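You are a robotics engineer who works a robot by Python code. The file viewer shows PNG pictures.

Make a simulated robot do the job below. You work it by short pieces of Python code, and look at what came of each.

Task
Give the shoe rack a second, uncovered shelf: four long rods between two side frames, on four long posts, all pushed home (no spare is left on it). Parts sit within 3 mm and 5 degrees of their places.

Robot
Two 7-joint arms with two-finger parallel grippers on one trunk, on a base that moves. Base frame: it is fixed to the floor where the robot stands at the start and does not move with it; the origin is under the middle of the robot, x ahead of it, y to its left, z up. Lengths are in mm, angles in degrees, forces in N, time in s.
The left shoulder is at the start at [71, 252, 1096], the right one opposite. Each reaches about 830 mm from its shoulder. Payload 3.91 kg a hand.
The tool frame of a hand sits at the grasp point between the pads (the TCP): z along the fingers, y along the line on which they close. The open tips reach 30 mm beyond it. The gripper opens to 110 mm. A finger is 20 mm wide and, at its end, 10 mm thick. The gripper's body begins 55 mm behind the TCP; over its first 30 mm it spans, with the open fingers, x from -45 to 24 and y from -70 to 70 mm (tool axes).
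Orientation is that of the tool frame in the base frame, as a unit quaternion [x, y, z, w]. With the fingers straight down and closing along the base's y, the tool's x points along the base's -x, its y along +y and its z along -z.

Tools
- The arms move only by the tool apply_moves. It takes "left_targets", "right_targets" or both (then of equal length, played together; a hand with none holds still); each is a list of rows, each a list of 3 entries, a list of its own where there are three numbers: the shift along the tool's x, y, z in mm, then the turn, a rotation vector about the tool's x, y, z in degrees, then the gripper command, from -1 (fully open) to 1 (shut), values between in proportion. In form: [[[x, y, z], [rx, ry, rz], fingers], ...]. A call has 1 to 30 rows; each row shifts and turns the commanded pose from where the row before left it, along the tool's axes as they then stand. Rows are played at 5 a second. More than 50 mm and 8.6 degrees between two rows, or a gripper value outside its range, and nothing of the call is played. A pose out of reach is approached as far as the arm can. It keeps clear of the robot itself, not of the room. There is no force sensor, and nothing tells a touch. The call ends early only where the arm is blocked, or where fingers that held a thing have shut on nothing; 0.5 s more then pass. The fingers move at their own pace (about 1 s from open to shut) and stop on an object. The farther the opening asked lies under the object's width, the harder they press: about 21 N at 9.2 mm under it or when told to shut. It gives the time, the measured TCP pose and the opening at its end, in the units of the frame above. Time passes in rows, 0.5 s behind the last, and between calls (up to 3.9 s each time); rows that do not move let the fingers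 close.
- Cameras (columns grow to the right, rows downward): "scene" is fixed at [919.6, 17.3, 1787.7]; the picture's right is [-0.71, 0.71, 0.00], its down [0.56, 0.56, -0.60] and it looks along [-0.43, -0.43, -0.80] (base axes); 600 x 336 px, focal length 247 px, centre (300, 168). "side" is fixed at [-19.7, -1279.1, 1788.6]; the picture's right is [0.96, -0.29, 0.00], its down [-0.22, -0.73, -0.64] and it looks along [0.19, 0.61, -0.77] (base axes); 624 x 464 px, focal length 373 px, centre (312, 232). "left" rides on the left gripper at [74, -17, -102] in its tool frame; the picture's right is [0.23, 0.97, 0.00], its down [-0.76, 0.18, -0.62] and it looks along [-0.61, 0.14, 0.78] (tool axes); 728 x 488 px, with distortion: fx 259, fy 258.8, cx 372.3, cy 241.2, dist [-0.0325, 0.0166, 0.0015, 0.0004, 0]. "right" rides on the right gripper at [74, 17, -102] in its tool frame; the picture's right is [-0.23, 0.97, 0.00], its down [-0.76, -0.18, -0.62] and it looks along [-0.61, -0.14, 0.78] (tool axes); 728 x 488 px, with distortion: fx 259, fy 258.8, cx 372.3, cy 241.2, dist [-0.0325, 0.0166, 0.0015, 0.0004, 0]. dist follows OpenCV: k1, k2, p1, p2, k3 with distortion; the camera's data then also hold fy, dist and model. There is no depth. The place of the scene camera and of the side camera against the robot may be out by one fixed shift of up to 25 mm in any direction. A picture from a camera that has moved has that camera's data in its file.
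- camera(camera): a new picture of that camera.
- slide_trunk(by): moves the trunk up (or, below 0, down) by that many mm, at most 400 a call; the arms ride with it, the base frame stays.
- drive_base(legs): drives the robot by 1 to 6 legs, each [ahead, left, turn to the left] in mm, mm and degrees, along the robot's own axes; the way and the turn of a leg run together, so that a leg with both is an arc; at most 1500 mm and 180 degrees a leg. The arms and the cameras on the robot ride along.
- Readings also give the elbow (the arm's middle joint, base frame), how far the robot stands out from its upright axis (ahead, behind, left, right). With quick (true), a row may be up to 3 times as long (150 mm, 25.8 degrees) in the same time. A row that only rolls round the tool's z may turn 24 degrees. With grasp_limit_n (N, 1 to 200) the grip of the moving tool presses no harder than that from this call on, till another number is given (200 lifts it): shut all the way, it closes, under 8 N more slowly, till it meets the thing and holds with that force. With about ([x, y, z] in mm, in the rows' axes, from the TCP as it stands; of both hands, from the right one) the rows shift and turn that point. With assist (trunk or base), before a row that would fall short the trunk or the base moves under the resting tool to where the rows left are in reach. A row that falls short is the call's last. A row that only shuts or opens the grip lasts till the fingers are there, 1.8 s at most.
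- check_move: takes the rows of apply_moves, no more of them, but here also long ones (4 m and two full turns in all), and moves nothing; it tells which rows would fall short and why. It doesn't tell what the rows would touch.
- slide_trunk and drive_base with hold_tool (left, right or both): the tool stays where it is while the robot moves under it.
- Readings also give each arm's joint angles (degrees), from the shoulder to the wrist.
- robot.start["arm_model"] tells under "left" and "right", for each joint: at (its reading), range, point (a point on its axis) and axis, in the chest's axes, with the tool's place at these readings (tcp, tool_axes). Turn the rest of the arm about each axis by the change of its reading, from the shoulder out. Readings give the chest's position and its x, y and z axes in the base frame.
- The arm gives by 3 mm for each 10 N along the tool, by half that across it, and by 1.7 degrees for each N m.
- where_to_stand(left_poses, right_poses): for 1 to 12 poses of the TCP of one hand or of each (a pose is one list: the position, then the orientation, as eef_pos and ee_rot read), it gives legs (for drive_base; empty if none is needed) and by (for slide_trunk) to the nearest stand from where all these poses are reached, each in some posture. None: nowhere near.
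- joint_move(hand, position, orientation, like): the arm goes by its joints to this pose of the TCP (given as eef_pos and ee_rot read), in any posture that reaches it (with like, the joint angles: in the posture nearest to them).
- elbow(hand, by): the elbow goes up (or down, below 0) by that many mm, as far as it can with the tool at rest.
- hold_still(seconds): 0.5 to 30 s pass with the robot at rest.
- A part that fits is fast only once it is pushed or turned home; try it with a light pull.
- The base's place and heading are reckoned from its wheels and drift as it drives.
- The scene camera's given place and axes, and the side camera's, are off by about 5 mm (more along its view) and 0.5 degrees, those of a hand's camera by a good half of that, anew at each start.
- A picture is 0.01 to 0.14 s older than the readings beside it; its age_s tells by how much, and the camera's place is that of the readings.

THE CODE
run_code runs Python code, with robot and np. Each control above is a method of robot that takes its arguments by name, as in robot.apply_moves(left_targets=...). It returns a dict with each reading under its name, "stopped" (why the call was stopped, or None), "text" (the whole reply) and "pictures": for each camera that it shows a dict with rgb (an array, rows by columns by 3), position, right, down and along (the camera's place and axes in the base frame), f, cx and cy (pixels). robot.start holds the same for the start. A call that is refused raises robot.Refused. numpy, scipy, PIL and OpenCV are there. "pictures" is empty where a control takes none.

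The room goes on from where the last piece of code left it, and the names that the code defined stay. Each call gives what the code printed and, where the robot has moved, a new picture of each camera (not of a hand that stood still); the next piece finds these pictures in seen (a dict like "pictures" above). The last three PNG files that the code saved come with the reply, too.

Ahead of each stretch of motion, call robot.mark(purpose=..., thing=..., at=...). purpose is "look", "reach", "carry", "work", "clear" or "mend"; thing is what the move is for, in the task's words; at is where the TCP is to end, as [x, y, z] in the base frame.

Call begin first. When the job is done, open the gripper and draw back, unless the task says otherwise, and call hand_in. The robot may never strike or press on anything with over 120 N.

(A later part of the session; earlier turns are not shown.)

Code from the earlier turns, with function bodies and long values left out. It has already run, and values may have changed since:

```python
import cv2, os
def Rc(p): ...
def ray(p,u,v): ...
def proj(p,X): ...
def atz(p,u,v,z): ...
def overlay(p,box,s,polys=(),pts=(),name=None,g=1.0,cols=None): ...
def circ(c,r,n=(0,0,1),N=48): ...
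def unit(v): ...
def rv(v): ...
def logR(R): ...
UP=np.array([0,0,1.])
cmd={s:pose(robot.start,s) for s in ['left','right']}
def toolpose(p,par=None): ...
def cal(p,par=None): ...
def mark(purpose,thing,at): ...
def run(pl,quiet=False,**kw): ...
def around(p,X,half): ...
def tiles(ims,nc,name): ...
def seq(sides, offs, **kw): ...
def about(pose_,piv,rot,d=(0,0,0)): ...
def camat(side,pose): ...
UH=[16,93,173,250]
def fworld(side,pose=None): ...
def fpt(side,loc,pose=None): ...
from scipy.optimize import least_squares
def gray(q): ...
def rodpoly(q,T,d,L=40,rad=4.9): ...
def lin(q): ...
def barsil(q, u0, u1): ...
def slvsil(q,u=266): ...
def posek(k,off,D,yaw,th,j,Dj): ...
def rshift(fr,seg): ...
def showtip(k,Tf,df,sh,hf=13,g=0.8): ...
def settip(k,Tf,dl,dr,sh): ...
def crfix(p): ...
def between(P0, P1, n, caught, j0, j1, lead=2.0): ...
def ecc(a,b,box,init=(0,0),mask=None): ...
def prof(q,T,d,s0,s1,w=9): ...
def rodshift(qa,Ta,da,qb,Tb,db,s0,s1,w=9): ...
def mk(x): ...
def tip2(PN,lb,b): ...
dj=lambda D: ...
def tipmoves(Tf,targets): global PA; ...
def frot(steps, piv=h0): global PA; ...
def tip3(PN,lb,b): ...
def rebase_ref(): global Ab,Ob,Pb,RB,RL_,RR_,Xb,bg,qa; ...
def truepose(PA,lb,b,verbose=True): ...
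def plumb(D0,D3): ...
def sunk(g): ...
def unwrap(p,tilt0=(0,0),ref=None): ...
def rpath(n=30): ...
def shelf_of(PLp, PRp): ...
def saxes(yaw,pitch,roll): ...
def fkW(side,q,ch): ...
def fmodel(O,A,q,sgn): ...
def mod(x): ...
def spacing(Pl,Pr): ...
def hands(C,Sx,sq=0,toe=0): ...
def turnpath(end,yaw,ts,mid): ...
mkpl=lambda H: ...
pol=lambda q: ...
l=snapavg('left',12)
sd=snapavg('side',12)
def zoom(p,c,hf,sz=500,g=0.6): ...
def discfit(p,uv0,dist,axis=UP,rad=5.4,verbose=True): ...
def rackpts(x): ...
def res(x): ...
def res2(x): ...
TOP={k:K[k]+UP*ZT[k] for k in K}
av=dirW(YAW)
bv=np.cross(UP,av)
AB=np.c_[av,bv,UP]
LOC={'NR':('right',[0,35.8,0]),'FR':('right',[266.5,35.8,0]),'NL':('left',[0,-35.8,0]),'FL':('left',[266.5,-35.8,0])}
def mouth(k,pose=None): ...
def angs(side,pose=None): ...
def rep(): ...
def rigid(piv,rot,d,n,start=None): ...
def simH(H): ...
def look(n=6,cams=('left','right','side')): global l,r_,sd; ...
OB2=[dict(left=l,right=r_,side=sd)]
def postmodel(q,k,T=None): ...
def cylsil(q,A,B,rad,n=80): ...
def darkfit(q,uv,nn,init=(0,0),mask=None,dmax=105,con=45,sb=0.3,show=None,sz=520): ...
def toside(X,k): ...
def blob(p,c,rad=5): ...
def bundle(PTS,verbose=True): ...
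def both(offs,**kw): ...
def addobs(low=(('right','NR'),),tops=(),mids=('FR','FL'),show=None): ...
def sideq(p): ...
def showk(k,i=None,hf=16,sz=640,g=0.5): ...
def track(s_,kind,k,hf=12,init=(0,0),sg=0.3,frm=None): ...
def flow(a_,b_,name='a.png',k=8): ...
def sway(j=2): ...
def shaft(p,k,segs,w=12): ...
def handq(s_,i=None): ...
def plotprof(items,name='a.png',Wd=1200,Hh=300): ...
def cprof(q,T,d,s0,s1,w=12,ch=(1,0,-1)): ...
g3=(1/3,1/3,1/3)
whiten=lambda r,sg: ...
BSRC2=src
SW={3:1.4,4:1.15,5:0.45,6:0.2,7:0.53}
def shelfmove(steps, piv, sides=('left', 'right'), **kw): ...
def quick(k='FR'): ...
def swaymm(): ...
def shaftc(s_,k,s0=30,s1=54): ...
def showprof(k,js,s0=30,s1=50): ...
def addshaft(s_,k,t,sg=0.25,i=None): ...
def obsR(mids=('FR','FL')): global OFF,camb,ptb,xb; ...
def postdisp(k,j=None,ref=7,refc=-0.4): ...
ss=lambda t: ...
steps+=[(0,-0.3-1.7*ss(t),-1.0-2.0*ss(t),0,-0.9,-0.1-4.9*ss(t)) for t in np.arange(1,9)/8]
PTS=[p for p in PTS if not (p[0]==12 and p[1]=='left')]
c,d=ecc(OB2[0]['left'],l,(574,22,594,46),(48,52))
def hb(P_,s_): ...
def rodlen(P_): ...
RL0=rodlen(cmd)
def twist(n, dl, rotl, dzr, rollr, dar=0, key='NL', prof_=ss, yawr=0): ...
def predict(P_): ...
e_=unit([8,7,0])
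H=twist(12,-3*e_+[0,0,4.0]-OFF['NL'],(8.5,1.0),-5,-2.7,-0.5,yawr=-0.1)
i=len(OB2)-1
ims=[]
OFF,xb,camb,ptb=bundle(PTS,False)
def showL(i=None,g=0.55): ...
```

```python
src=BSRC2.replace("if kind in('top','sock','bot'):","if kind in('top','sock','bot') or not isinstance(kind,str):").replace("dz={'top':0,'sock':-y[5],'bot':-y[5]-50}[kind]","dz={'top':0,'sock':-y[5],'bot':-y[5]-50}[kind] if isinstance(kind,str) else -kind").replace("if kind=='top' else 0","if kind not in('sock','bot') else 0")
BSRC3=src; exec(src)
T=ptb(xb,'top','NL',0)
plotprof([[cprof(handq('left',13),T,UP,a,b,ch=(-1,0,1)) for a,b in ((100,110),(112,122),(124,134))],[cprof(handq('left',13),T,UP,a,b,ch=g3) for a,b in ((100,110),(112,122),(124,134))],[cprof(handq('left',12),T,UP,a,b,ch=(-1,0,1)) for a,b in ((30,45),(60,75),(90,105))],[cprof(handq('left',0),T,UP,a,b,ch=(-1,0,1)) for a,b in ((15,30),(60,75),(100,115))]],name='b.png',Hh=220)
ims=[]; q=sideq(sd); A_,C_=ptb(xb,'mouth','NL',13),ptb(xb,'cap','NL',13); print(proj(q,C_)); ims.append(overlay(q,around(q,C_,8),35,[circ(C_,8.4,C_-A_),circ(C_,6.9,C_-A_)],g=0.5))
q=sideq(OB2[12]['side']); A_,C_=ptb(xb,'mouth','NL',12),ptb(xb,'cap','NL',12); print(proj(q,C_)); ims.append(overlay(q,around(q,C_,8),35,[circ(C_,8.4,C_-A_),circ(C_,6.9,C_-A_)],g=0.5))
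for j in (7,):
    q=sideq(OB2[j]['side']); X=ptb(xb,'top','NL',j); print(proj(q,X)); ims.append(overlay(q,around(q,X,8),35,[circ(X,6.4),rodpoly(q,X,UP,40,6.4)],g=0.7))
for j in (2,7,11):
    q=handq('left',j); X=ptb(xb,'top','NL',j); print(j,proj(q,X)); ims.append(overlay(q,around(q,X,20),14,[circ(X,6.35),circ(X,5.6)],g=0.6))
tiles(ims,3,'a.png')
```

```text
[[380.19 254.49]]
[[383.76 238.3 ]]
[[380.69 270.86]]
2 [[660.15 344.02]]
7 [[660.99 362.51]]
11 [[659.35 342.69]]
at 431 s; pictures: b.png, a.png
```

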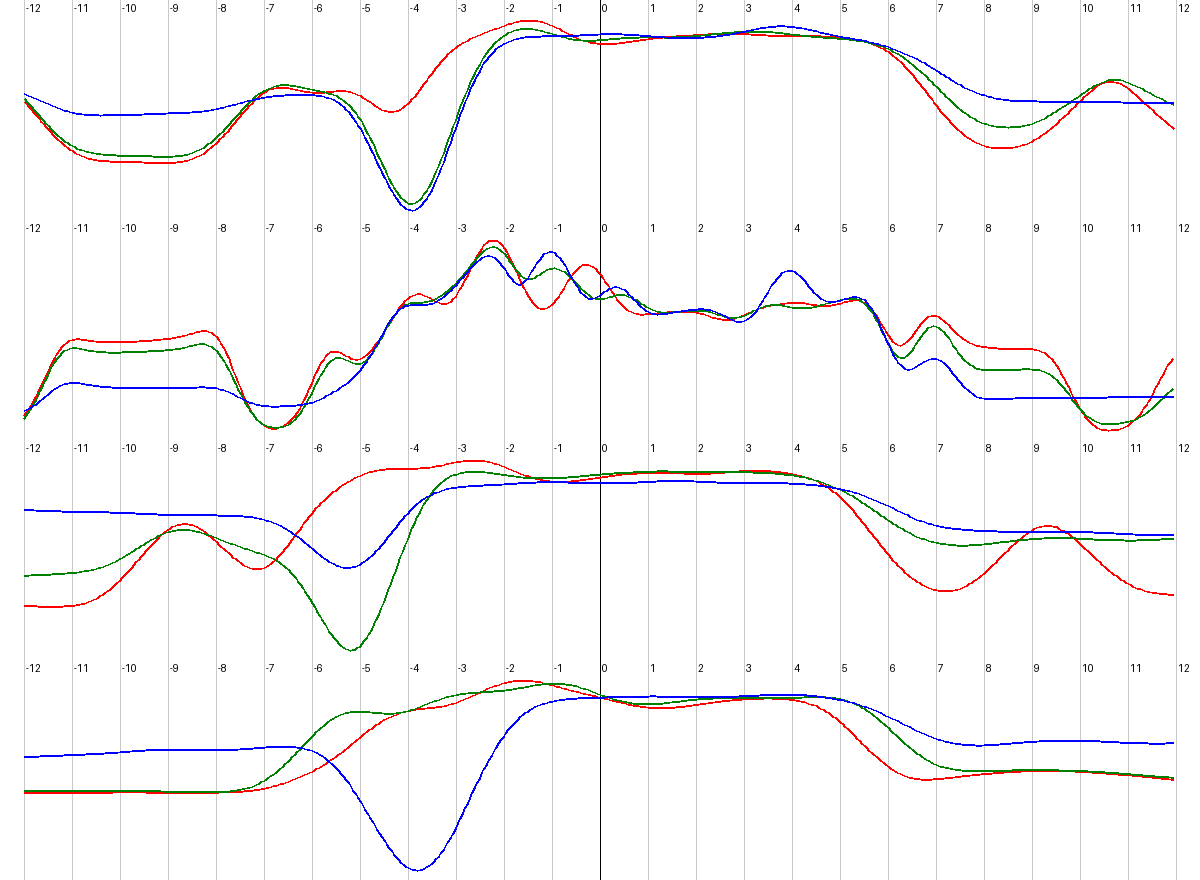

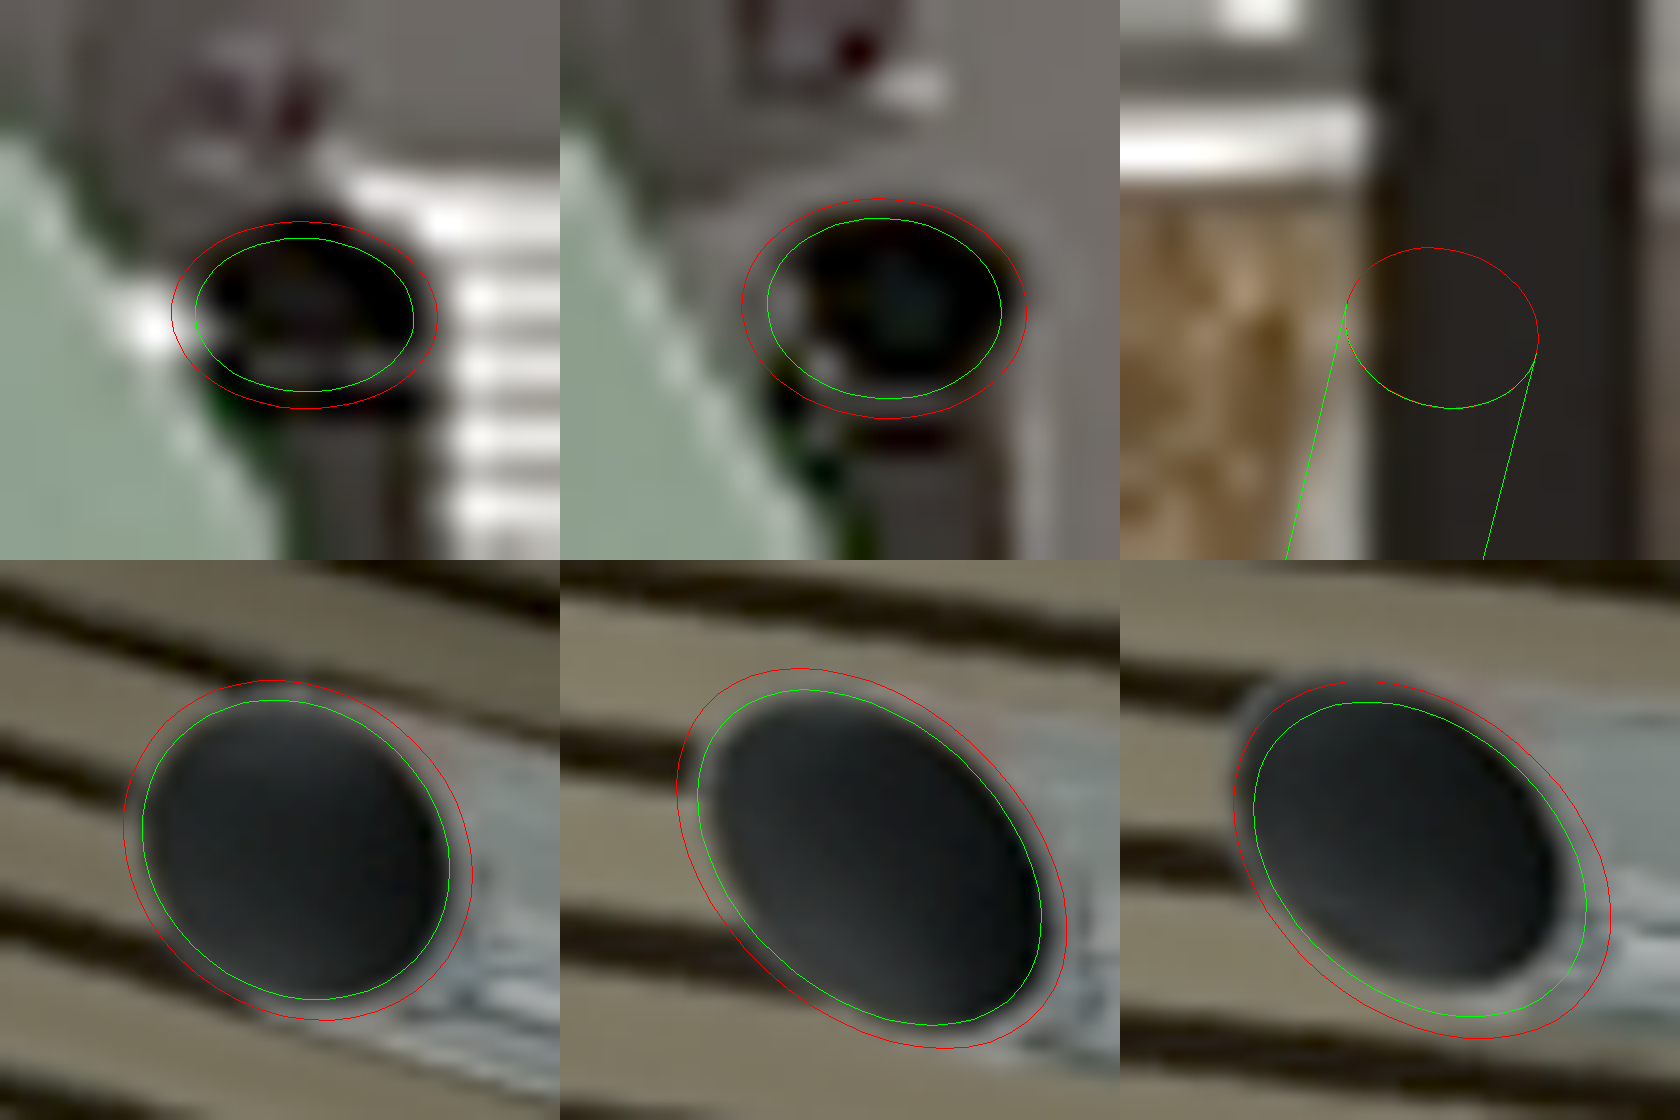

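```python
def addshaft2(s_,k,s,t,sg=0.4,i=None):
    i=len(OB2)-1 if i is None else i; q=handq(s_,i); T=ptb(xb,'top',k,0)-UP*s; n=unit(np.cross(T-q['position'],UP)); uv=proj(q,[T+n*t,T+n*t-UP]); g=unit(uv[1]-uv[0]); PTS.append((i,s_,float(s),k,uv[0],np.array([[g[1],-g[0]]])/sg))
addshaft2('left','NL',117,0.85,0.5,13); addshaft2('left','NL',70,-0.1,0.5,12)
PTS+=[(13,'left','top','FL',(465.6,61.05),.3),(13,'left','sock','FL',(608.2,93.0),.4),(13,'side','cap','NL',(380.25,254.25),(.15,.3)),(12,'side','cap','NL',(383.95,238.3),(.15,.25)),(7,'left','top','NL',(661.5,362.9),.4),(11,'left','top','NL',(657.9,340.8),.4)]
import time; t0=time.time(); OFF,xb,camb,ptb=bundle(PTS); print(time.time()-t0); showL()
for j in (8,9,10,11): print(j,AB.T@(ptb(xb,'mouth','FR',j)-ptb(xb,'top','FR',j)))
```

```text
cost 110.0 obs 164 worst [1.6 1.7 2.3 2.3]
{'rack': array([ 181.79, -716.87,   -5.25,  625.84, 1064.31,  146.67,    0.18,    0.05]), 'U': array([265.9]), 'fhleft': array([ 0.42, -0.1 , -0.04, -0.16, -0.05, -0.05]), 'fhright': array([ 0.21,  0.02, -0.56,  0.18,  0.16, -0.  ]), 'armleft': array([-0.64,  0.01,  0.09,  0.05,  0.  ,  0.05]), 'armright': array([ 0.65, -0.05, -0.36,  0.03,  0.07, -0.04])}
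  NR mouth - top [ -1.39  -3.36 -10.99] +- [0.35 0.71 0.62]
  FR mouth - top [ -1.03  -3.42 -10.68] +- [0.25 0.42 0.47]
  NL mouth - top [-1.46 -1.85  4.54] +- [0.37 0.54 0.54]
  FL mouth - top [-4.05 -3.29 41.35] +- [0.28 0.29 0.33]
15.732085227966309
sock FL [[608.4   92.97]]
top FL [[464.92  61.2 ]]
sock NL [[740.64 398.51]]
8 [ 0.2  -4.01  0.57]
9 [0.19 1.35 0.62]
10 [-0.14  1.59  0.75]
11 [0.32 1.62 1.23]
at 431 s; pictures: a.png
```

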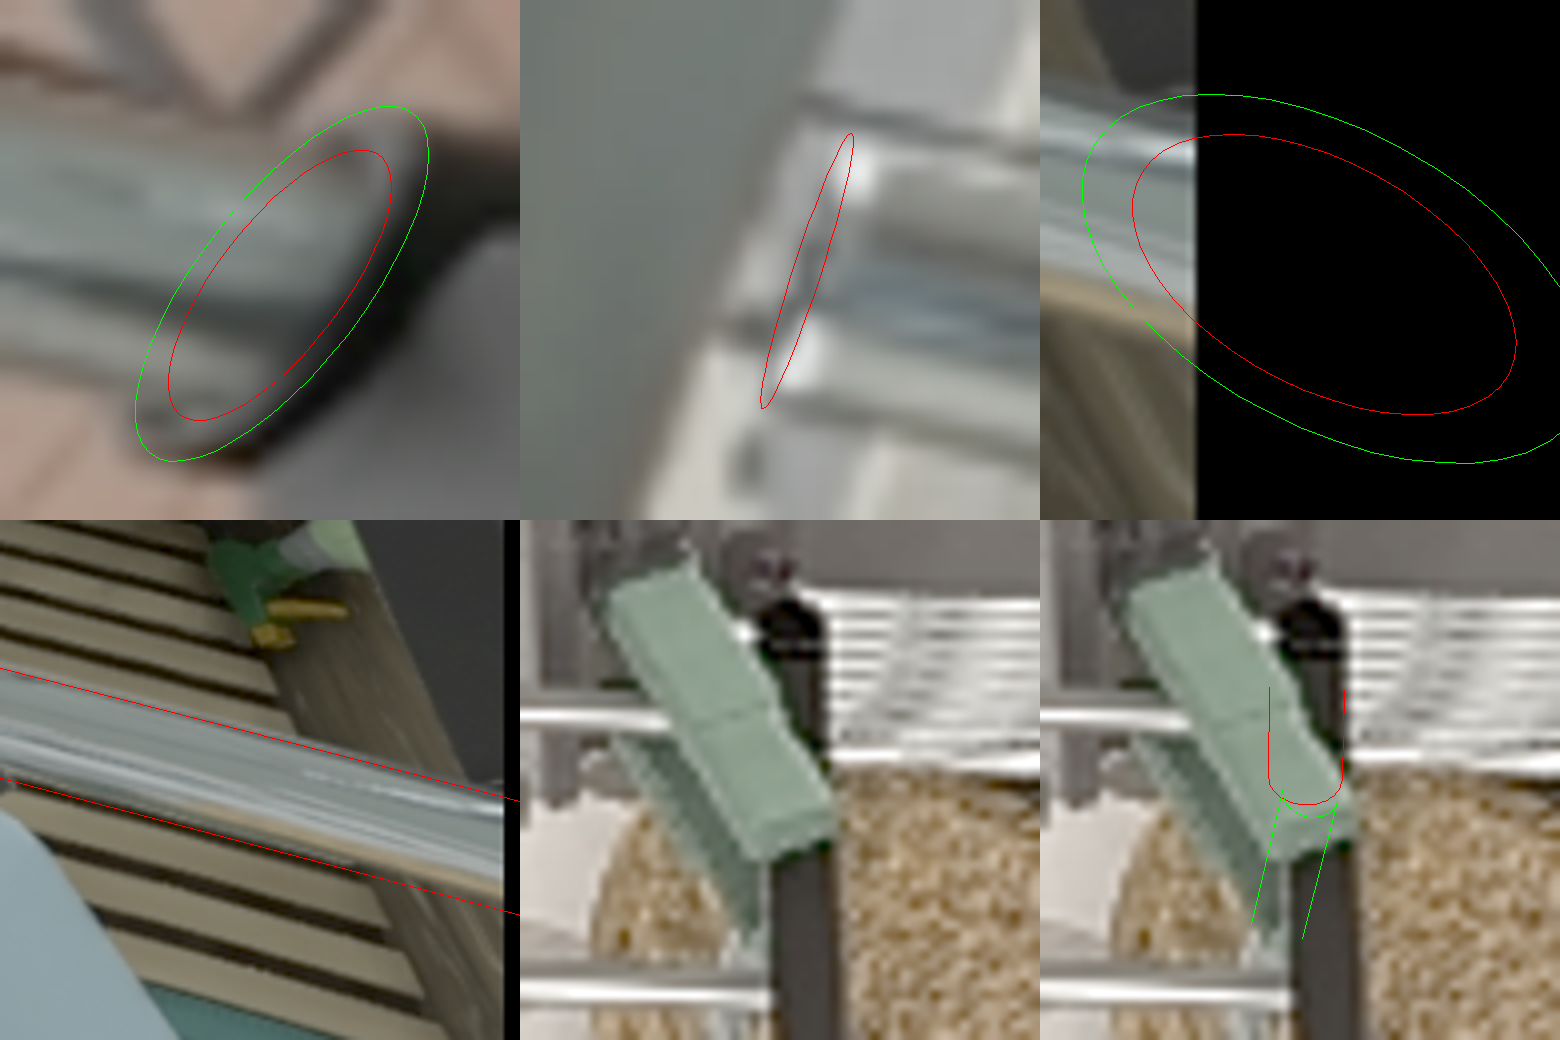

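```python
def lefto(offs,**kw): return seq(['left','right'],{'left':[AB@np.array(o,float) for o in offs],'right':[bv*o[1] for o in offs]},**kw)
def diffpose(ref,i,patches,verbose=True):
    q0=handq('left',ref); M0=ptb(xb,'mouth','NL',ref); obs=[]
    for (u,v),hf,kind,val,sg in patches:
        o_,d_=ray(q0,u,v); X=atz(q0,u,v,val) if kind!='d' else o_+d_*val
        P0,P1=OB2[ref]['P']['left'],OB2[i]['P']['left']; pred=proj(q0,P0[0]+P0[1]@P1[1].T@(X-P1[0]))[0]-(u,v)
        try: c,d=ecc(OB2[ref]['left'],OB2[i]['left'],(u-hf,v-hf,u+hf,v+hf),pred)
        except Exception: continue
        if verbose: print('  ',(u,v),c,d)
        obs.append((X+(bv*(SW.get(i,0)-SW.get(ref,0))*(val-752)/313 if kind=='r' else 0),np.array([u,v])+d,sg*(1 if c>0.95 else 3)))
    qs=sideq(sd); get=lambda j:[p[4] for p in PTS if p[:4]==(j,'side','mid','FL')][0]; Xm=ptb(xb,'mid','FL',ref); dm=get(i)-get(ref)
    P0,P1=OB2[ref]['P']['left'],OB2[i]['P']['left']; Rr=P1[1]@P0[1].T; y0=np.r_[P1[0]+Rr@(M0-P0[0])-M0,logR(Rr)]
    def rs(y):
        R=rv(y[3:]); return np.concatenate([(proj(q0,M0+R.T@(X-M0-y[:3]))[0]-uv)/sg for X,uv,sg in obs]+[(proj(qs,M0+y[:3]+R@(Xm-M0))[0]-proj(qs,Xm)[0]-dm)/0.1,(y-y0)/([.7]*3+[.17]*3)])
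    s_=least_squares(rs,y0,loss='soft_l1'); y=s_.x; R=rv(y[3:]); out={k:AB.T@(M0+y[:3]+R@(ptb(xb,'mouth',k,ref)-M0)-ptb(xb,'top',k,0)) for k in ('NL','FL')}
    print('left moved',AB.T@y[:3],AB.T@y[3:],'+-',np.sqrt(np.diag(np.linalg.inv(s_.jac.T@s_.jac)))[:3],'res',round(abs(s_.fun).max(),1),'| mouth - rest top',out)
    q=dict(q0); q['position']=M0+y[:3]+R@(q0['position']-M0); q['right'],q['down'],q['along']=(R@Rc(q0)).T; q.update(id=OB2[i]['left']['id'],rgb=OB2[i]['left']['rgb']); return q,out
PATCH=[((617,97),11,'r',912,.12),((468,61),6,'r',1061,.3),((659,149),9,'r',882,.15),((697,238),10,'r',882,.15),((668,325),12,'z',150,.2),((97,78),14,'d',1100,.12),((85,25),12,'d',1100,.15),((560,180),14,'z',0,.3),((500,150),14,'d',4000,.12),((590,70),10,'z',100,.25)]
def obsL(ref=13,patches=None,verbose=True):
    global QL
    o=look(10); i=len(OB2)-1; SW[i]=swaymm(); print('sway',SW[i]); P0,P1=OB2[ref]['P']['left'],o['P']['left']; f=lambda X:P1[0]+P1[1]@P0[1].T@(X-P0[0]); A_,B_=f(ptb(xb,'mouth','FL',ref)),f(ptb(xb,'cap','FL',ref))
    q=sideq(sd); sh=darkfit(q,*cylsil(q,A_,B_,8.4)); PTS.append((i,'side','mid','FL',proj(q,(A_+B_)/2)[0]+sh,.12))
    QL[i],out=diffpose(ref,i,patches or PATCH,verbose); return out
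def shaftshift(qa,qb,k,segs,lo=2.5,hi=8):
    T=ptb(xb,'top',k,0); out=[]
    for a,b in segs:
        t,I0=cprof(qa,T,UP,a,b,w=16,ch=g3); t,I=cprof(qb,T,UP,a,b,w=16,ch=g3); m=(t>lo)&(t<hi); c=max((np.corrcoef(I0[m],np.interp(t[m]+c,t,I))[0,1],c) for c in np.arange(-5,5,0.02)); out.append((round(c[1],2),round(c[1]/(1-(a+b)/2/171),2),round(c[0],2)))
    print('shaft shift, as at the top',np.array(out).tolist(),'along',AB.T@unit(np.cross(T-qb['position'],UP)))
QL={13:handq('left',13)}
offs=[[-0.4,-0.1,-1.2],[-0.8,-0.2,-2.6],[-0.9,-0.2,-3.2],[-0.9,-0.2,-3.3],[0,0.6,-3.3],[1.3,1.8,-3.3],[2.6,2.9,-3.3],[3.5,3.7,-3.3],[3.9,4.0,-3.3]]
mark('work','second shelf onto the near left post',cmd['left'][0]+AB@offs[-1]); lefto(offs); rep(); out=obsL()
T=ptb(xb,'top','NL',0); shaftshift(QL[13],QL[14],'NL',[(100,110),(112,122),(124,134)],-5.5,7.2)
plotprof([[cprof(QL[j],T,UP,a,b,ch=g3) for j in (13,14)] for a,b in ((100,110),(124,134))],Hh=220)
```

```text
t 433.2 stopped: None | base [134.11 -77.73] -93.1 chest [ 131.93 -149.02 1031.9 ] trunk [-281.0, 233.0]
  left room [ 475.42 -775.45 1104.82] off cmd [ 2.59 -0.41 -0.88] [-0.13, -0.01, 0.01] gap 21.5 q [ 79  14  -1 109 -15 -57 104] elbow [ 449. -431.  810.]
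  right room [-120.14 -720.27 1089.86] off cmd [-2.63  0.69 -0.39] [-0.16, 0.04, 0.01] gap 21.4 q [ 86   0 -22 108 140  86 -59] elbow [-127. -431.  837.]
  NR mouth - post top (ahead, left, up) [ -0.03   0.19 -11.12]
  FR mouth - post top (ahead, left, up) [ -0.03   2.14 -10.54]
  NL mouth - post top (ahead, left, up) [0.97 1.41 1.06]
  FL mouth - post top (ahead, left, up) [-1.72  0.72 38.75]
  yaw,pitch,roll right [0.24 0.12 4.26] left [-0.33  8.13  6.98] spacing [626.5, 625.7] cmd [621.2, 620.5]
pic left 419
pic right 420
pic side 421
sway 0.59
shift [-0.46  0.33 -0.02] n 67 med 0.11 sd [0.03 0.08 0.03]
   (617, 97) 0.99 [ 1.02 -2.18]
   (468, 61) 0.754 [-1.78 -2.91]
   (659, 149) 0.983 [ 2.16 -1.55]
   (697, 238) 0.989 [3.84 0.86]
   (668, 325) 0.988 [0.12 1.23]
   (97, 78) 0.999 [-2.93 -1.76]
   (85, 25) 0.999 [-3.24 -2.21]
   (560, 180) 0.996 [-0.04  0.18]
   (500, 150) 0.986 [-0.26  0.2 ]
   (590, 70) 0.945 [ 0.14 -0.12]
left moved [ 3.18  4.04 -3.39] [-0.04 -0.1  -0.04] +- [0.13 0.15 0.21] res 2.9 | mouth - rest top {'NL': array([1.71, 2.25, 1.15]), 'FL': array([-0.94,  0.66, 38.42])}
shaft shift, as at the top [[-0.04, -0.1, 0.98], [-0.12, -0.38, 0.95], [-0.16, -0.65, 0.99]] along [ 0.97 -0.26  0.  ]
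at 433 s; pictures: scene, right, left, side, a.png
```

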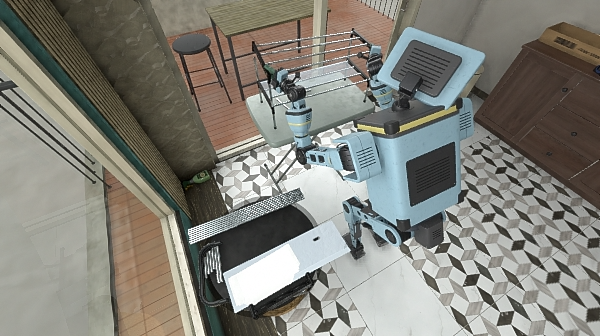

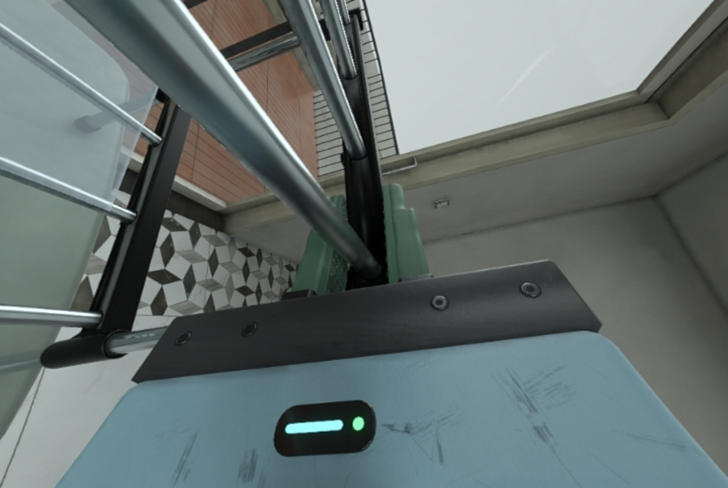

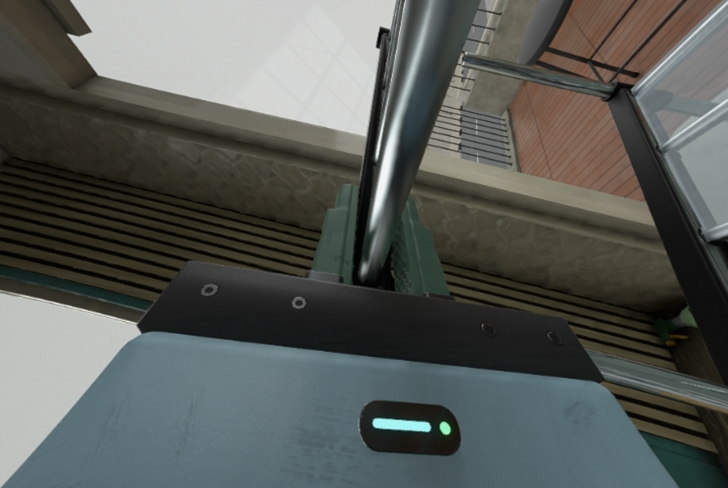

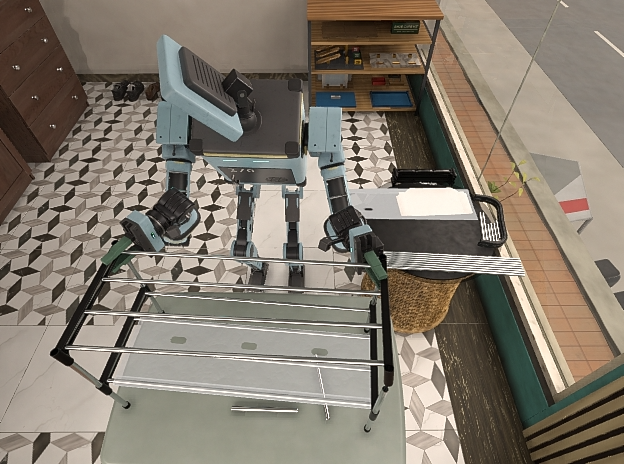

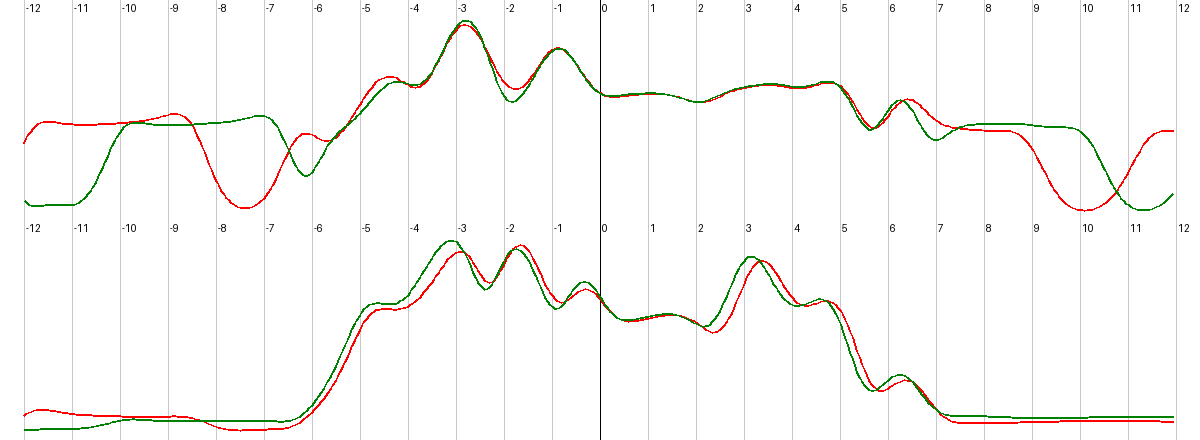

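```python
offs=[[0.7,0,-0.05],[1.4,0,-0.1],[1.7,0,-0.1]]
mark('work','second shelf onto the near left post',cmd['left'][0]+AB@offs[-1]); lefto(offs); rep(); out=obsL()
shaftshift(QL[13],QL[15],'NL',[(100,110),(112,122),(124,134)],-5.0,6.8)
plotprof([[cprof(QL[j],T,UP,a,b,ch=g3) for j in (13,14,15)] for a,b in ((100,110),(124,134))],Hh=220)
```

```text
t 433.9 stopped: None | base [134.11 -77.73] -93.1 chest [ 131.84 -149.04 1031.9 ] trunk [-281.0, 233.0]
  left room [ 474.39 -777.21 1103.88] off cmd [ 1.72 -0.48 -1.71] [-0.14, 0.0, 0.03] gap 21.5 q [ 80  14  -1 108 -16 -57 104] elbow [ 450. -433.  812.]
  right room [-120.38 -720.41 1089.81] off cmd [-2.87  0.55 -0.45] [-0.13, 0.13, 0.05] gap 21.4 q [ 86   0 -22 108 140  86 -59] elbow [-127. -431.  837.]
  NR mouth - post top (ahead, left, up) [  0.13  -0.12 -11.15]
  FR mouth - post top (ahead, left, up) [  0.12   1.99 -10.67]
  NL mouth - post top (ahead, left, up) [2.81 0.53 0.12]
  FL mouth - post top (ahead, left, up) [ 0.12 -0.06 37.82]
  yaw,pitch,roll right [0.27 0.1  4.17] left [-0.31  8.13  6.97] spacing [625.8, 624.9] cmd [621.2, 620.5]
pic left 422
pic right 423
pic side 424
sway 0.3
shift [ 0.09 -0.09  0.01] n 65 med 0.11 sd [0.03 0.07 0.03]
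   (617, 97) 0.988 [ 1.49 -1.37]
   (468, 61) 0.774 [-1.69 -2.3 ]
   (659, 149) 0.99 [ 2.9  -0.21]
   (697, 238) 0.988 [4.99 2.78]
   (668, 325) 0.981 [0.33 1.47]
   (97, 78) 0.999 [-3.33 -1.6 ]
   (85, 25) 0.999 [-3.68 -2.06]
   (560, 180) 0.996 [-0.1   0.35]
   (500, 150) 0.99 [-0.2   0.13]
   (590, 70) 0.966 [ 0.28 -0.18]
left moved [ 4.66  3.79 -3.15] [-0.05 -0.09 -0.  ] +- [0.12 0.14 0.21] res 2.6 | mouth - rest top {'NL': array([3.2 , 2.  , 1.39]), 'FL': array([ 0.55,  0.58, 38.62])}
shaft shift, as at the top [[0.34, 0.88, 0.98], [0.28, 0.89, 0.91], [0.06, 0.24, 0.98]] along [ 0.97 -0.25  0.  ]
at 434 s; pictures: scene, side, a.png
```

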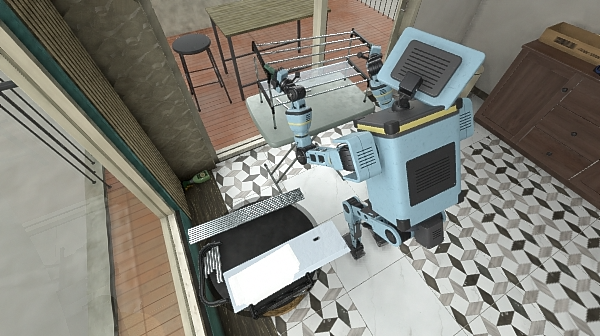

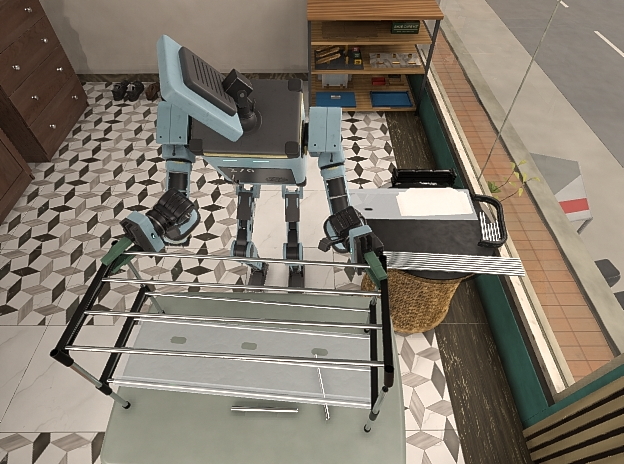

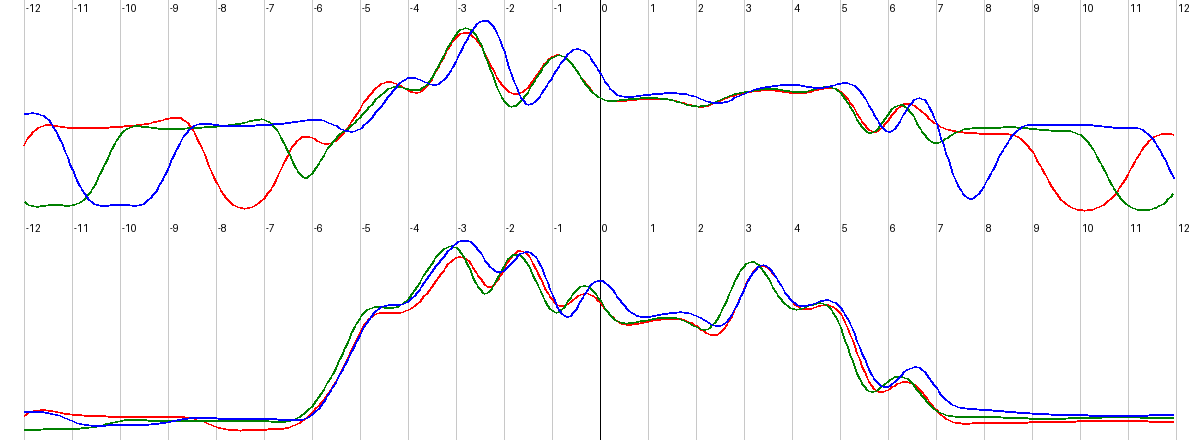

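```python
offs=[[0,0.3,-0.3],[0,0.5,-0.7],[0,0.5,-1.3],[0,0.5,-2.0],[-0.3,0.3,-2.8],[-0.9,-0.1,-3.5],[-1.5,-0.5,-4.1]]
mark('work','second shelf onto the near left post',cmd['left'][0]+AB@offs[-1]); lefto(offs); rep(); out=obsL()
shaftshift(QL[13],QL[16],'NL',[(100,110),(112,122),(124,134)],-5.0,6.8)
```

```text
t 435.6 stopped: None | base [134.11 -77.73] -93.1 chest [ 131.93 -149.02 1031.9 ] trunk [-281.0, 233.0]
  left room [ 474.61 -775.77 1099.8 ] off cmd [ 2.3  -0.57 -1.7 ] [0.06, -0.04, 0.07] gap 21.5 q [ 79  14  -1 109 -16 -56 104] elbow [ 450. -431.  808.]
  right room [-120.46 -720.33 1089.3 ] off cmd [-2.45  0.59 -0.95] [-0.1, 0.19, -0.03] gap 21.4 q [ 86   0 -22 108 140  86 -59] elbow [-127. -431.  837.]
  NR mouth - post top (ahead, left, up) [  0.02  -0.2  -11.62]
  FR mouth - post top (ahead, left, up) [  0.02   1.54 -11.27]
  NL mouth - post top (ahead, left, up) [ 1.21  0.61 -3.85]
  FL mouth - post top (ahead, left, up) [-1.35  0.17 32.93]
  yaw,pitch,roll right [0.19 0.07 4.11] left [-0.28  7.93  6.99] spacing [625.9, 625.3] cmd [621.1, 620.2]
pic left 425
pic right 426
pic side 427
sway 0.29
shift [ 0.28  0.13 -0.05] n 66 med 0.08 sd [0.03 0.09 0.03]
   (617, 97) 0.987 [-2.47 -3.05]
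   (468, 61) 0.792 [-5.34 -3.69]
   (659, 149) 0.982 [-2.02 -2.44]
   (697, 238) 0.986 [-1.68 -0.16]
   (668, 325) 0.985 [-0.93  0.71]
   (97, 78) 0.999 [-4.54 -2.36]
   (85, 25) 0.999 [-5.06 -2.9 ]
   (560, 180) 0.995 [-0.54 -0.14]
   (500, 150) 0.989 [-0.47 -0.14]
   (590, 70) 0.948 [-0.51 -0.52]
left moved [ 3.66  3.92 -7.28] [-0.04 -0.1   0.03] +- [0.11 0.2  0.25] res 3.4 | mouth - rest top {'NL': array([ 2.19,  2.13, -2.74]), 'FL': array([-0.46,  0.86, 34.54])}
shaft shift, as at the top [[0.02, 0.05, 0.95], [-0.04, -0.13, 0.89], [-0.24, -0.98, 0.98]] along [ 0.97 -0.25  0.  ]
at 436 s; pictures: scene, left, side
```

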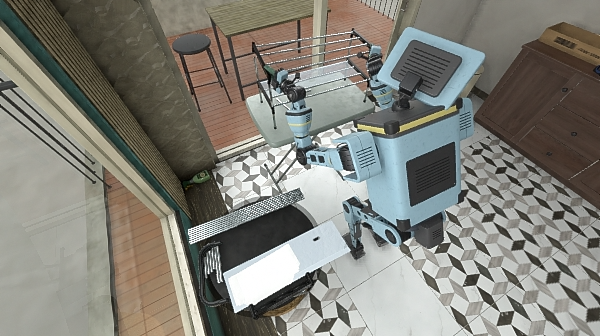

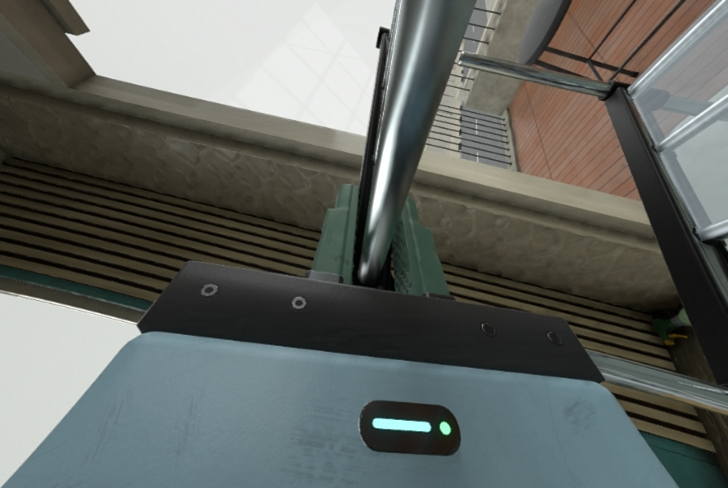

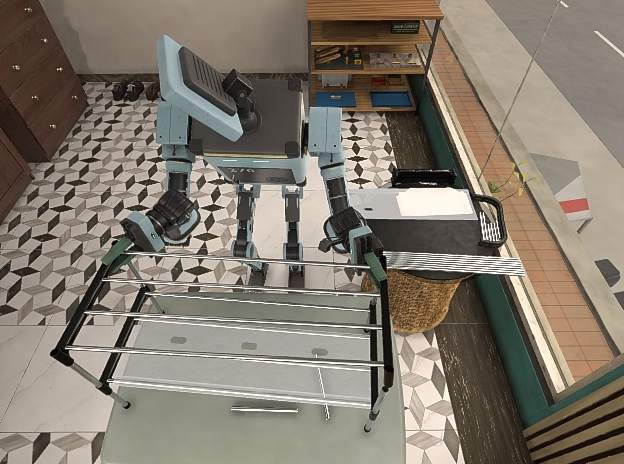

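```python
def setOFF(out):
    i=len(OB2)-1
    for k in ('NR','FR'): OFF[k]=AB.T@(ptb(xb,'mouth',k,13)-ptb(xb,'top',k,0)+mouth(k,OB2[i]['cmd']['right'])-mouth(k,OB2[13]['cmd']['right']))
    OFF.update(out)
setOFF(out); print(OFF)
dl=np.array([0.1,-0.9,-3.8])-OFF['NL']; dp=np.degrees(np.arcsin((3.3+3.8)/266)-np.arcsin((OFF['FL'][2]-OFF['NL'][2])/266))
H=twist(10,dl,(dp,-0.35),-2.2,-0.6,0,yawr=-0.1); predict(H[-1])
```

```text
{'NR': array([ -1.39,   0.2 , -10.99]), 'FR': array([ -1.03,   0.14, -10.68]), 'NL': array([ 2.19,  2.13, -2.74]), 'FL': array([-0.46,  0.86, 34.54])}
left yaw, right shift [ 0.33 -3.32]
{'NR': [-1.4, -3.1, -13.2], 'FR': [-1.0, -3.6, -12.9], 'NL': [0.3, -0.9, -3.8], 'FL': [0.2, -0.6, 3.3]} angles [ 0.13 -0.04  3.69] [-0.01  1.47  6.57]
rod angles right [2.63 2.07] left [5.51 4.95]
at 436 s; pictures: none, as the robot has not moved
```

```python
dl=np.array([0.1,-1.4,-3.8])-OFF['NL']; H=twist(10,dl,(dp,-0.35),-2.2,-0.6,0.3,yawr=-0.27); predict(H[-1])
mark('work','second shelf onto the far left post',H[-1]['left'][0]); run(mkpl(H)); rep()
o=look(10); i=len(OB2)-1; SW[i]=swaymm(); print('sway',SW[i]); ims=[]
def addobs2(ref,mids=('FR','FL'),low=True,show=None):
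    i=len(OB2)-1; o_=OB2[i]
    for k in mids:
        s_=LOC[k][0]; P0,P1=toolpose(OB2[ref][s_]),toolpose(o_[s_]); f=lambda X:P1[0]+P1[1]@P0[1].T@(X-P0[0]); A_,B_=f(ptb(xb,'mouth',k,ref)),f(ptb(xb,'cap',k,ref))
        q=sideq(sd); sh=darkfit(q,*cylsil(q,A_,B_,8.4),show=show,sz=400); PTS.append((i,'side','mid',k,proj(q,(A_+B_)/2)[0]+sh,.12))
    if low:
        q=cal(o_['right']); A_,B_=ptb(xb,'sock','NR',0),ptb(xb,'bot','NR',0); d=cal(OB2[ref]['right'])['position']-camb(xb,'right',ref)['position']; sh=darkfit(q,*cylsil(q,A_+d,B_+d,8.4,120),show=show,sz=400); PTS.append((i,'right','bot','NR',proj(q,B_+d)[0]+sh,.25))
addobs2(13,show=ims); tiles(ims,3,'c.png'); OFF,xb,camb,ptb=bundle(PTS,False)
q=handq('left'); T=ptb(xb,'top','FL',i); B_=ptb(xb,'sock','FL',i); N_=ptb(xb,'sock','NL',i); A_,C_=ptb(xb,'mouth','FL',i),ptb(xb,'cap','FL',i); print(proj(q,[T,B_,N_]))
tiles(showk('FL',i,12,520)+[overlay(q,around(q,B_,14),520/28,[circ(B_,8.4),circ(B_,6.4)],g=0.55),overlay(q,around(q,T-UP*40,65),4,[rodpoly(q,T,UP,140,6.4),rodpoly(q,A_,unit(A_-C_),50,8.4)],g=0.6),overlay(q,around(q,N_+UP*30,65),4,[circ(N_,8.4),rodpoly(q,N_+UP*146,UP,146,6.4)],g=0.55)],3,'a.png')
```

```text
left yaw, right shift [ 0.16 -3.81]
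{'NR': [-1.1, -3.6, -13.2], 'FR': [-0.7, -4.9, -12.9], 'NL': [0.3, -1.4, -3.8], 'FL': [0.2, -1.9, 3.3]} angles [-0.04 -0.04  3.69] [-0.18  1.47  6.57]
rod angles right [2.65 2.09] left [5.52 4.95]
t 438.0 stopped: None | base [134.11 -77.73] -93.1 chest [ 131.91 -148.92 1031.9 ] trunk [-281.0, 233.0]
  left room [ 471.17 -777.67 1095.94] off cmd [ 2.28 -0.45 -0.92] [-0.01, 0.08, 0.11] gap 21.5 q [ 81  14  -2 108 -13 -64 101] elbow [ 451. -440.  823.]
  right room [-124.37 -719.45 1087.55] off cmd [-2.78  1.5  -0.35] [0.23, -0.11, 0.19] gap 21.4 q [ 86   0 -21 108 140  86 -59] elbow [-130. -429.  836.]
  NR mouth - post top (ahead, left, up) [ -0.73  -4.37 -13.1 ]
  FR mouth - post top (ahead, left, up) [ -0.74  -2.83 -14.42]
  NL mouth - post top (ahead, left, up) [-0.77 -3.04 -4.17]
  FL mouth - post top (ahead, left, up) [-0.86 -2.49  2.73]
  yaw,pitch,roll right [ 0.15 -0.28  3.78] left [-0.06  1.48  6.49] spacing [626.5, 625.7] cmd [621.2, 620.8]
pic left 428
pic right 429
pic side 430
sway 0.11
shift [ 0.28  0.28 -0.03] n 63 med 0.06 sd [0.04 0.04 0.03]
shift [-0.14  0.31  0.06] n 65 med 0.12 sd [0.03 0.07 0.03]
shift [-0.26  0.36  0.26] n 76 med 0.09 sd [0.09 0.05 0.04]
  NR mouth - top [ -0.75  -4.05 -12.91] +- [0.35 0.71 0.62]
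  FR mouth - top [ -0.41  -4.36 -14.41] +- [0.25 0.42 0.47]
  NL mouth - top [ 0.52 -2.62 -3.31] +- [0.44 0.65 0.69]
  FL mouth - top [ 0.41 -3.03  3.16] +- [0.37 0.33 0.77]
[[427.92  54.87]
 [566.56  78.98]
 [699.16 359.8 ]]
at 438 s; pictures: scene, right, left, side, c.png, a.png
```

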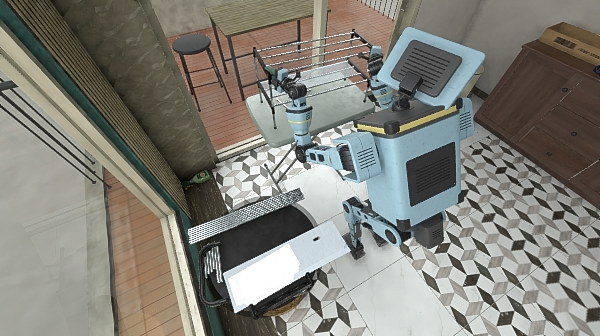

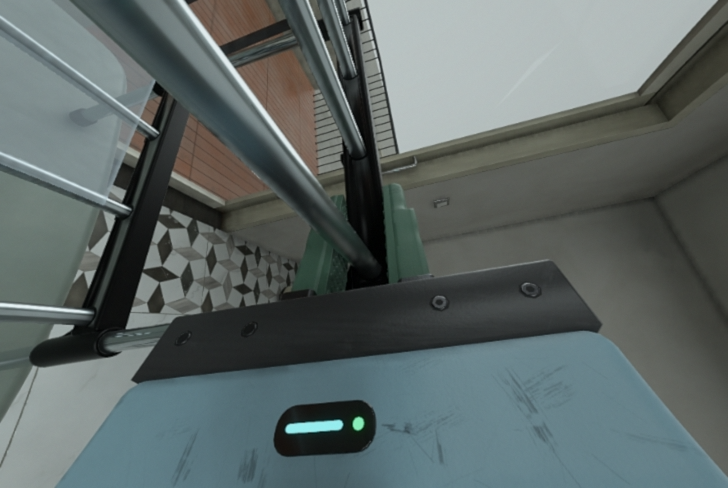

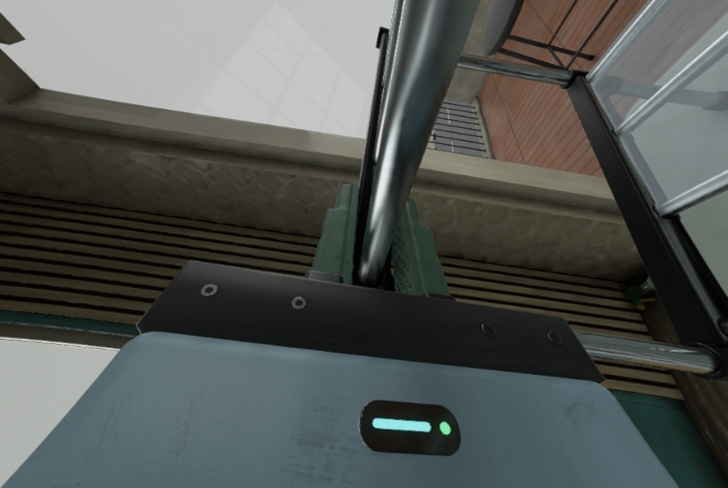

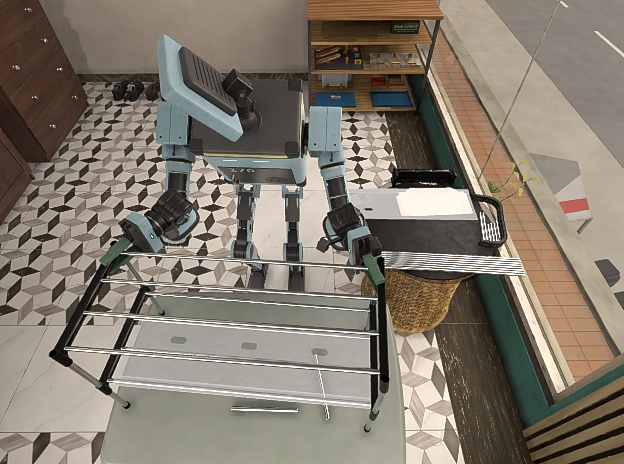

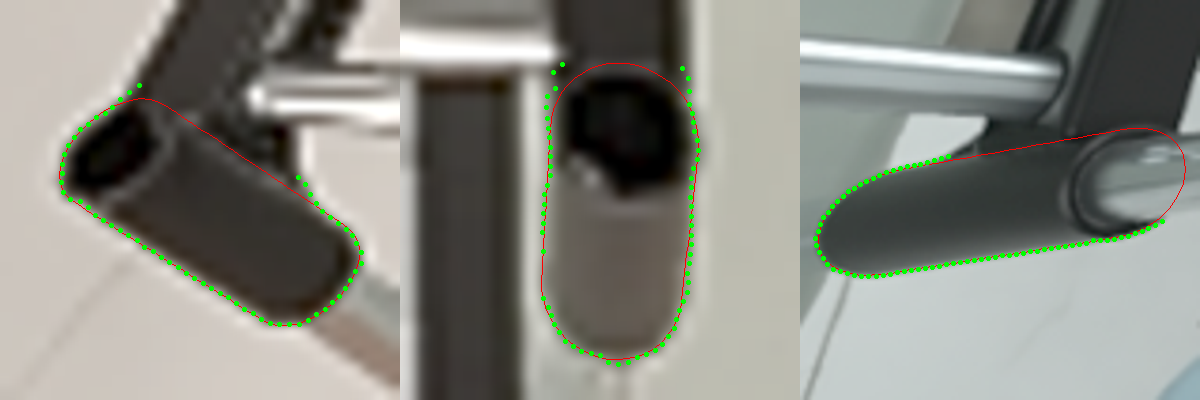

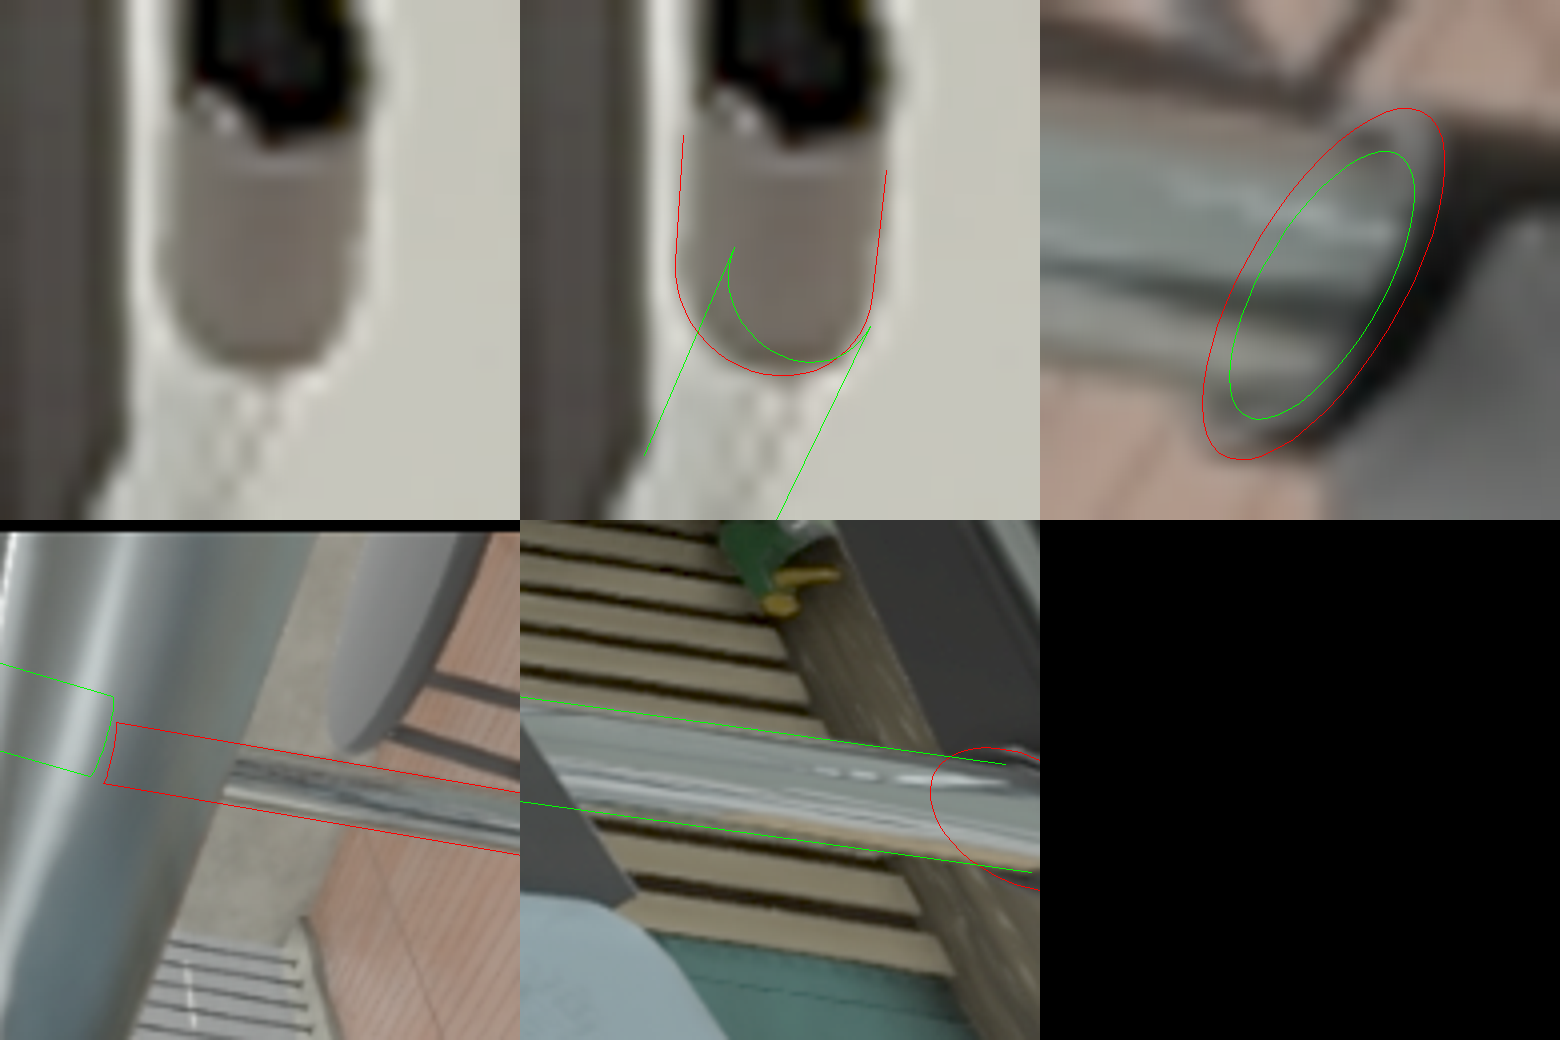

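```python
def planeview(q,X,E,half,res=0.35):
    g_=np.arange(-half,half,res); P_=X+g_[None,:,None]*E[0]+g_[:,None,None]*E[1]; uv=proj(q,P_.reshape(-1,3)).astype(np.float32).reshape(len(g_),len(g_),2); return cv2.remap(gray(q).mean(2),uv[...,0],uv[...,1],cv2.INTER_CUBIC)
def planeshift(qa,qb,X,half,res=0.35):
    E=np.linalg.svd(unit(X-qa['position'])[None])[2][1:]; A=planeview(qa,X,E,half); B=planeview(qb,X,E,half+14*res); M=np.array([[1,0,14],[0,1,14]],np.float32)
    c,M=cv2.findTransformECC(A,B,M,cv2.MOTION_TRANSLATION,(3,200,1e-7),None,1); return c,(M[:,2]-14)*res@E
i=17; B_=ptb(xb,'sock','FL',i); c,d=planeshift(handq('left',13),handq('left',17),B_-UP*5-av*5,11); print(c,AB.T@d,proj(handq('left',17),[B_,B_+d]))
PTS.append((17,'left','sock','FL',proj(handq('left',17),B_+d)[0],.25))
T=ptb(xb,'top','FL',0); plotprof([[cprof(handq('left',j),T,UP,a,b,ch=ch) for j in (13,17)] for a,b,ch in ((36,52,g3),(70,100,g3),(70,100,(1,0,-1)))],Hh=220)
q=sideq(sd); A_,C_=ptb(xb,'mouth','NL',17),ptb(xb,'cap','NL',17); print(proj(q,C_)); overlay(q,around(q,C_,8),35,[circ(C_,8.4,C_-A_),circ(C_,6.9,C_-A_)],g=0.5,name='b.png')
OFF,xb,camb,ptb=bundle(PTS,False)
```

```text
0.9894796176977085 [ 0.13 -0.4  -0.06] [[566.56  78.98]
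 [566.88  78.52]]
[[379.79 258.82]]
  NR mouth - top [ -0.76  -4.05 -12.91] +- [0.35 0.71 0.62]
  FR mouth - top [ -0.41  -4.36 -14.41] +- [0.25 0.42 0.47]
  NL mouth - top [ 0.48 -2.57 -3.26] +- [0.36 0.65 0.64]
  FL mouth - top [ 0.39 -2.94  3.17] +- [0.27 0.29 0.38]
at 438 s; pictures: a.png, b.png
```

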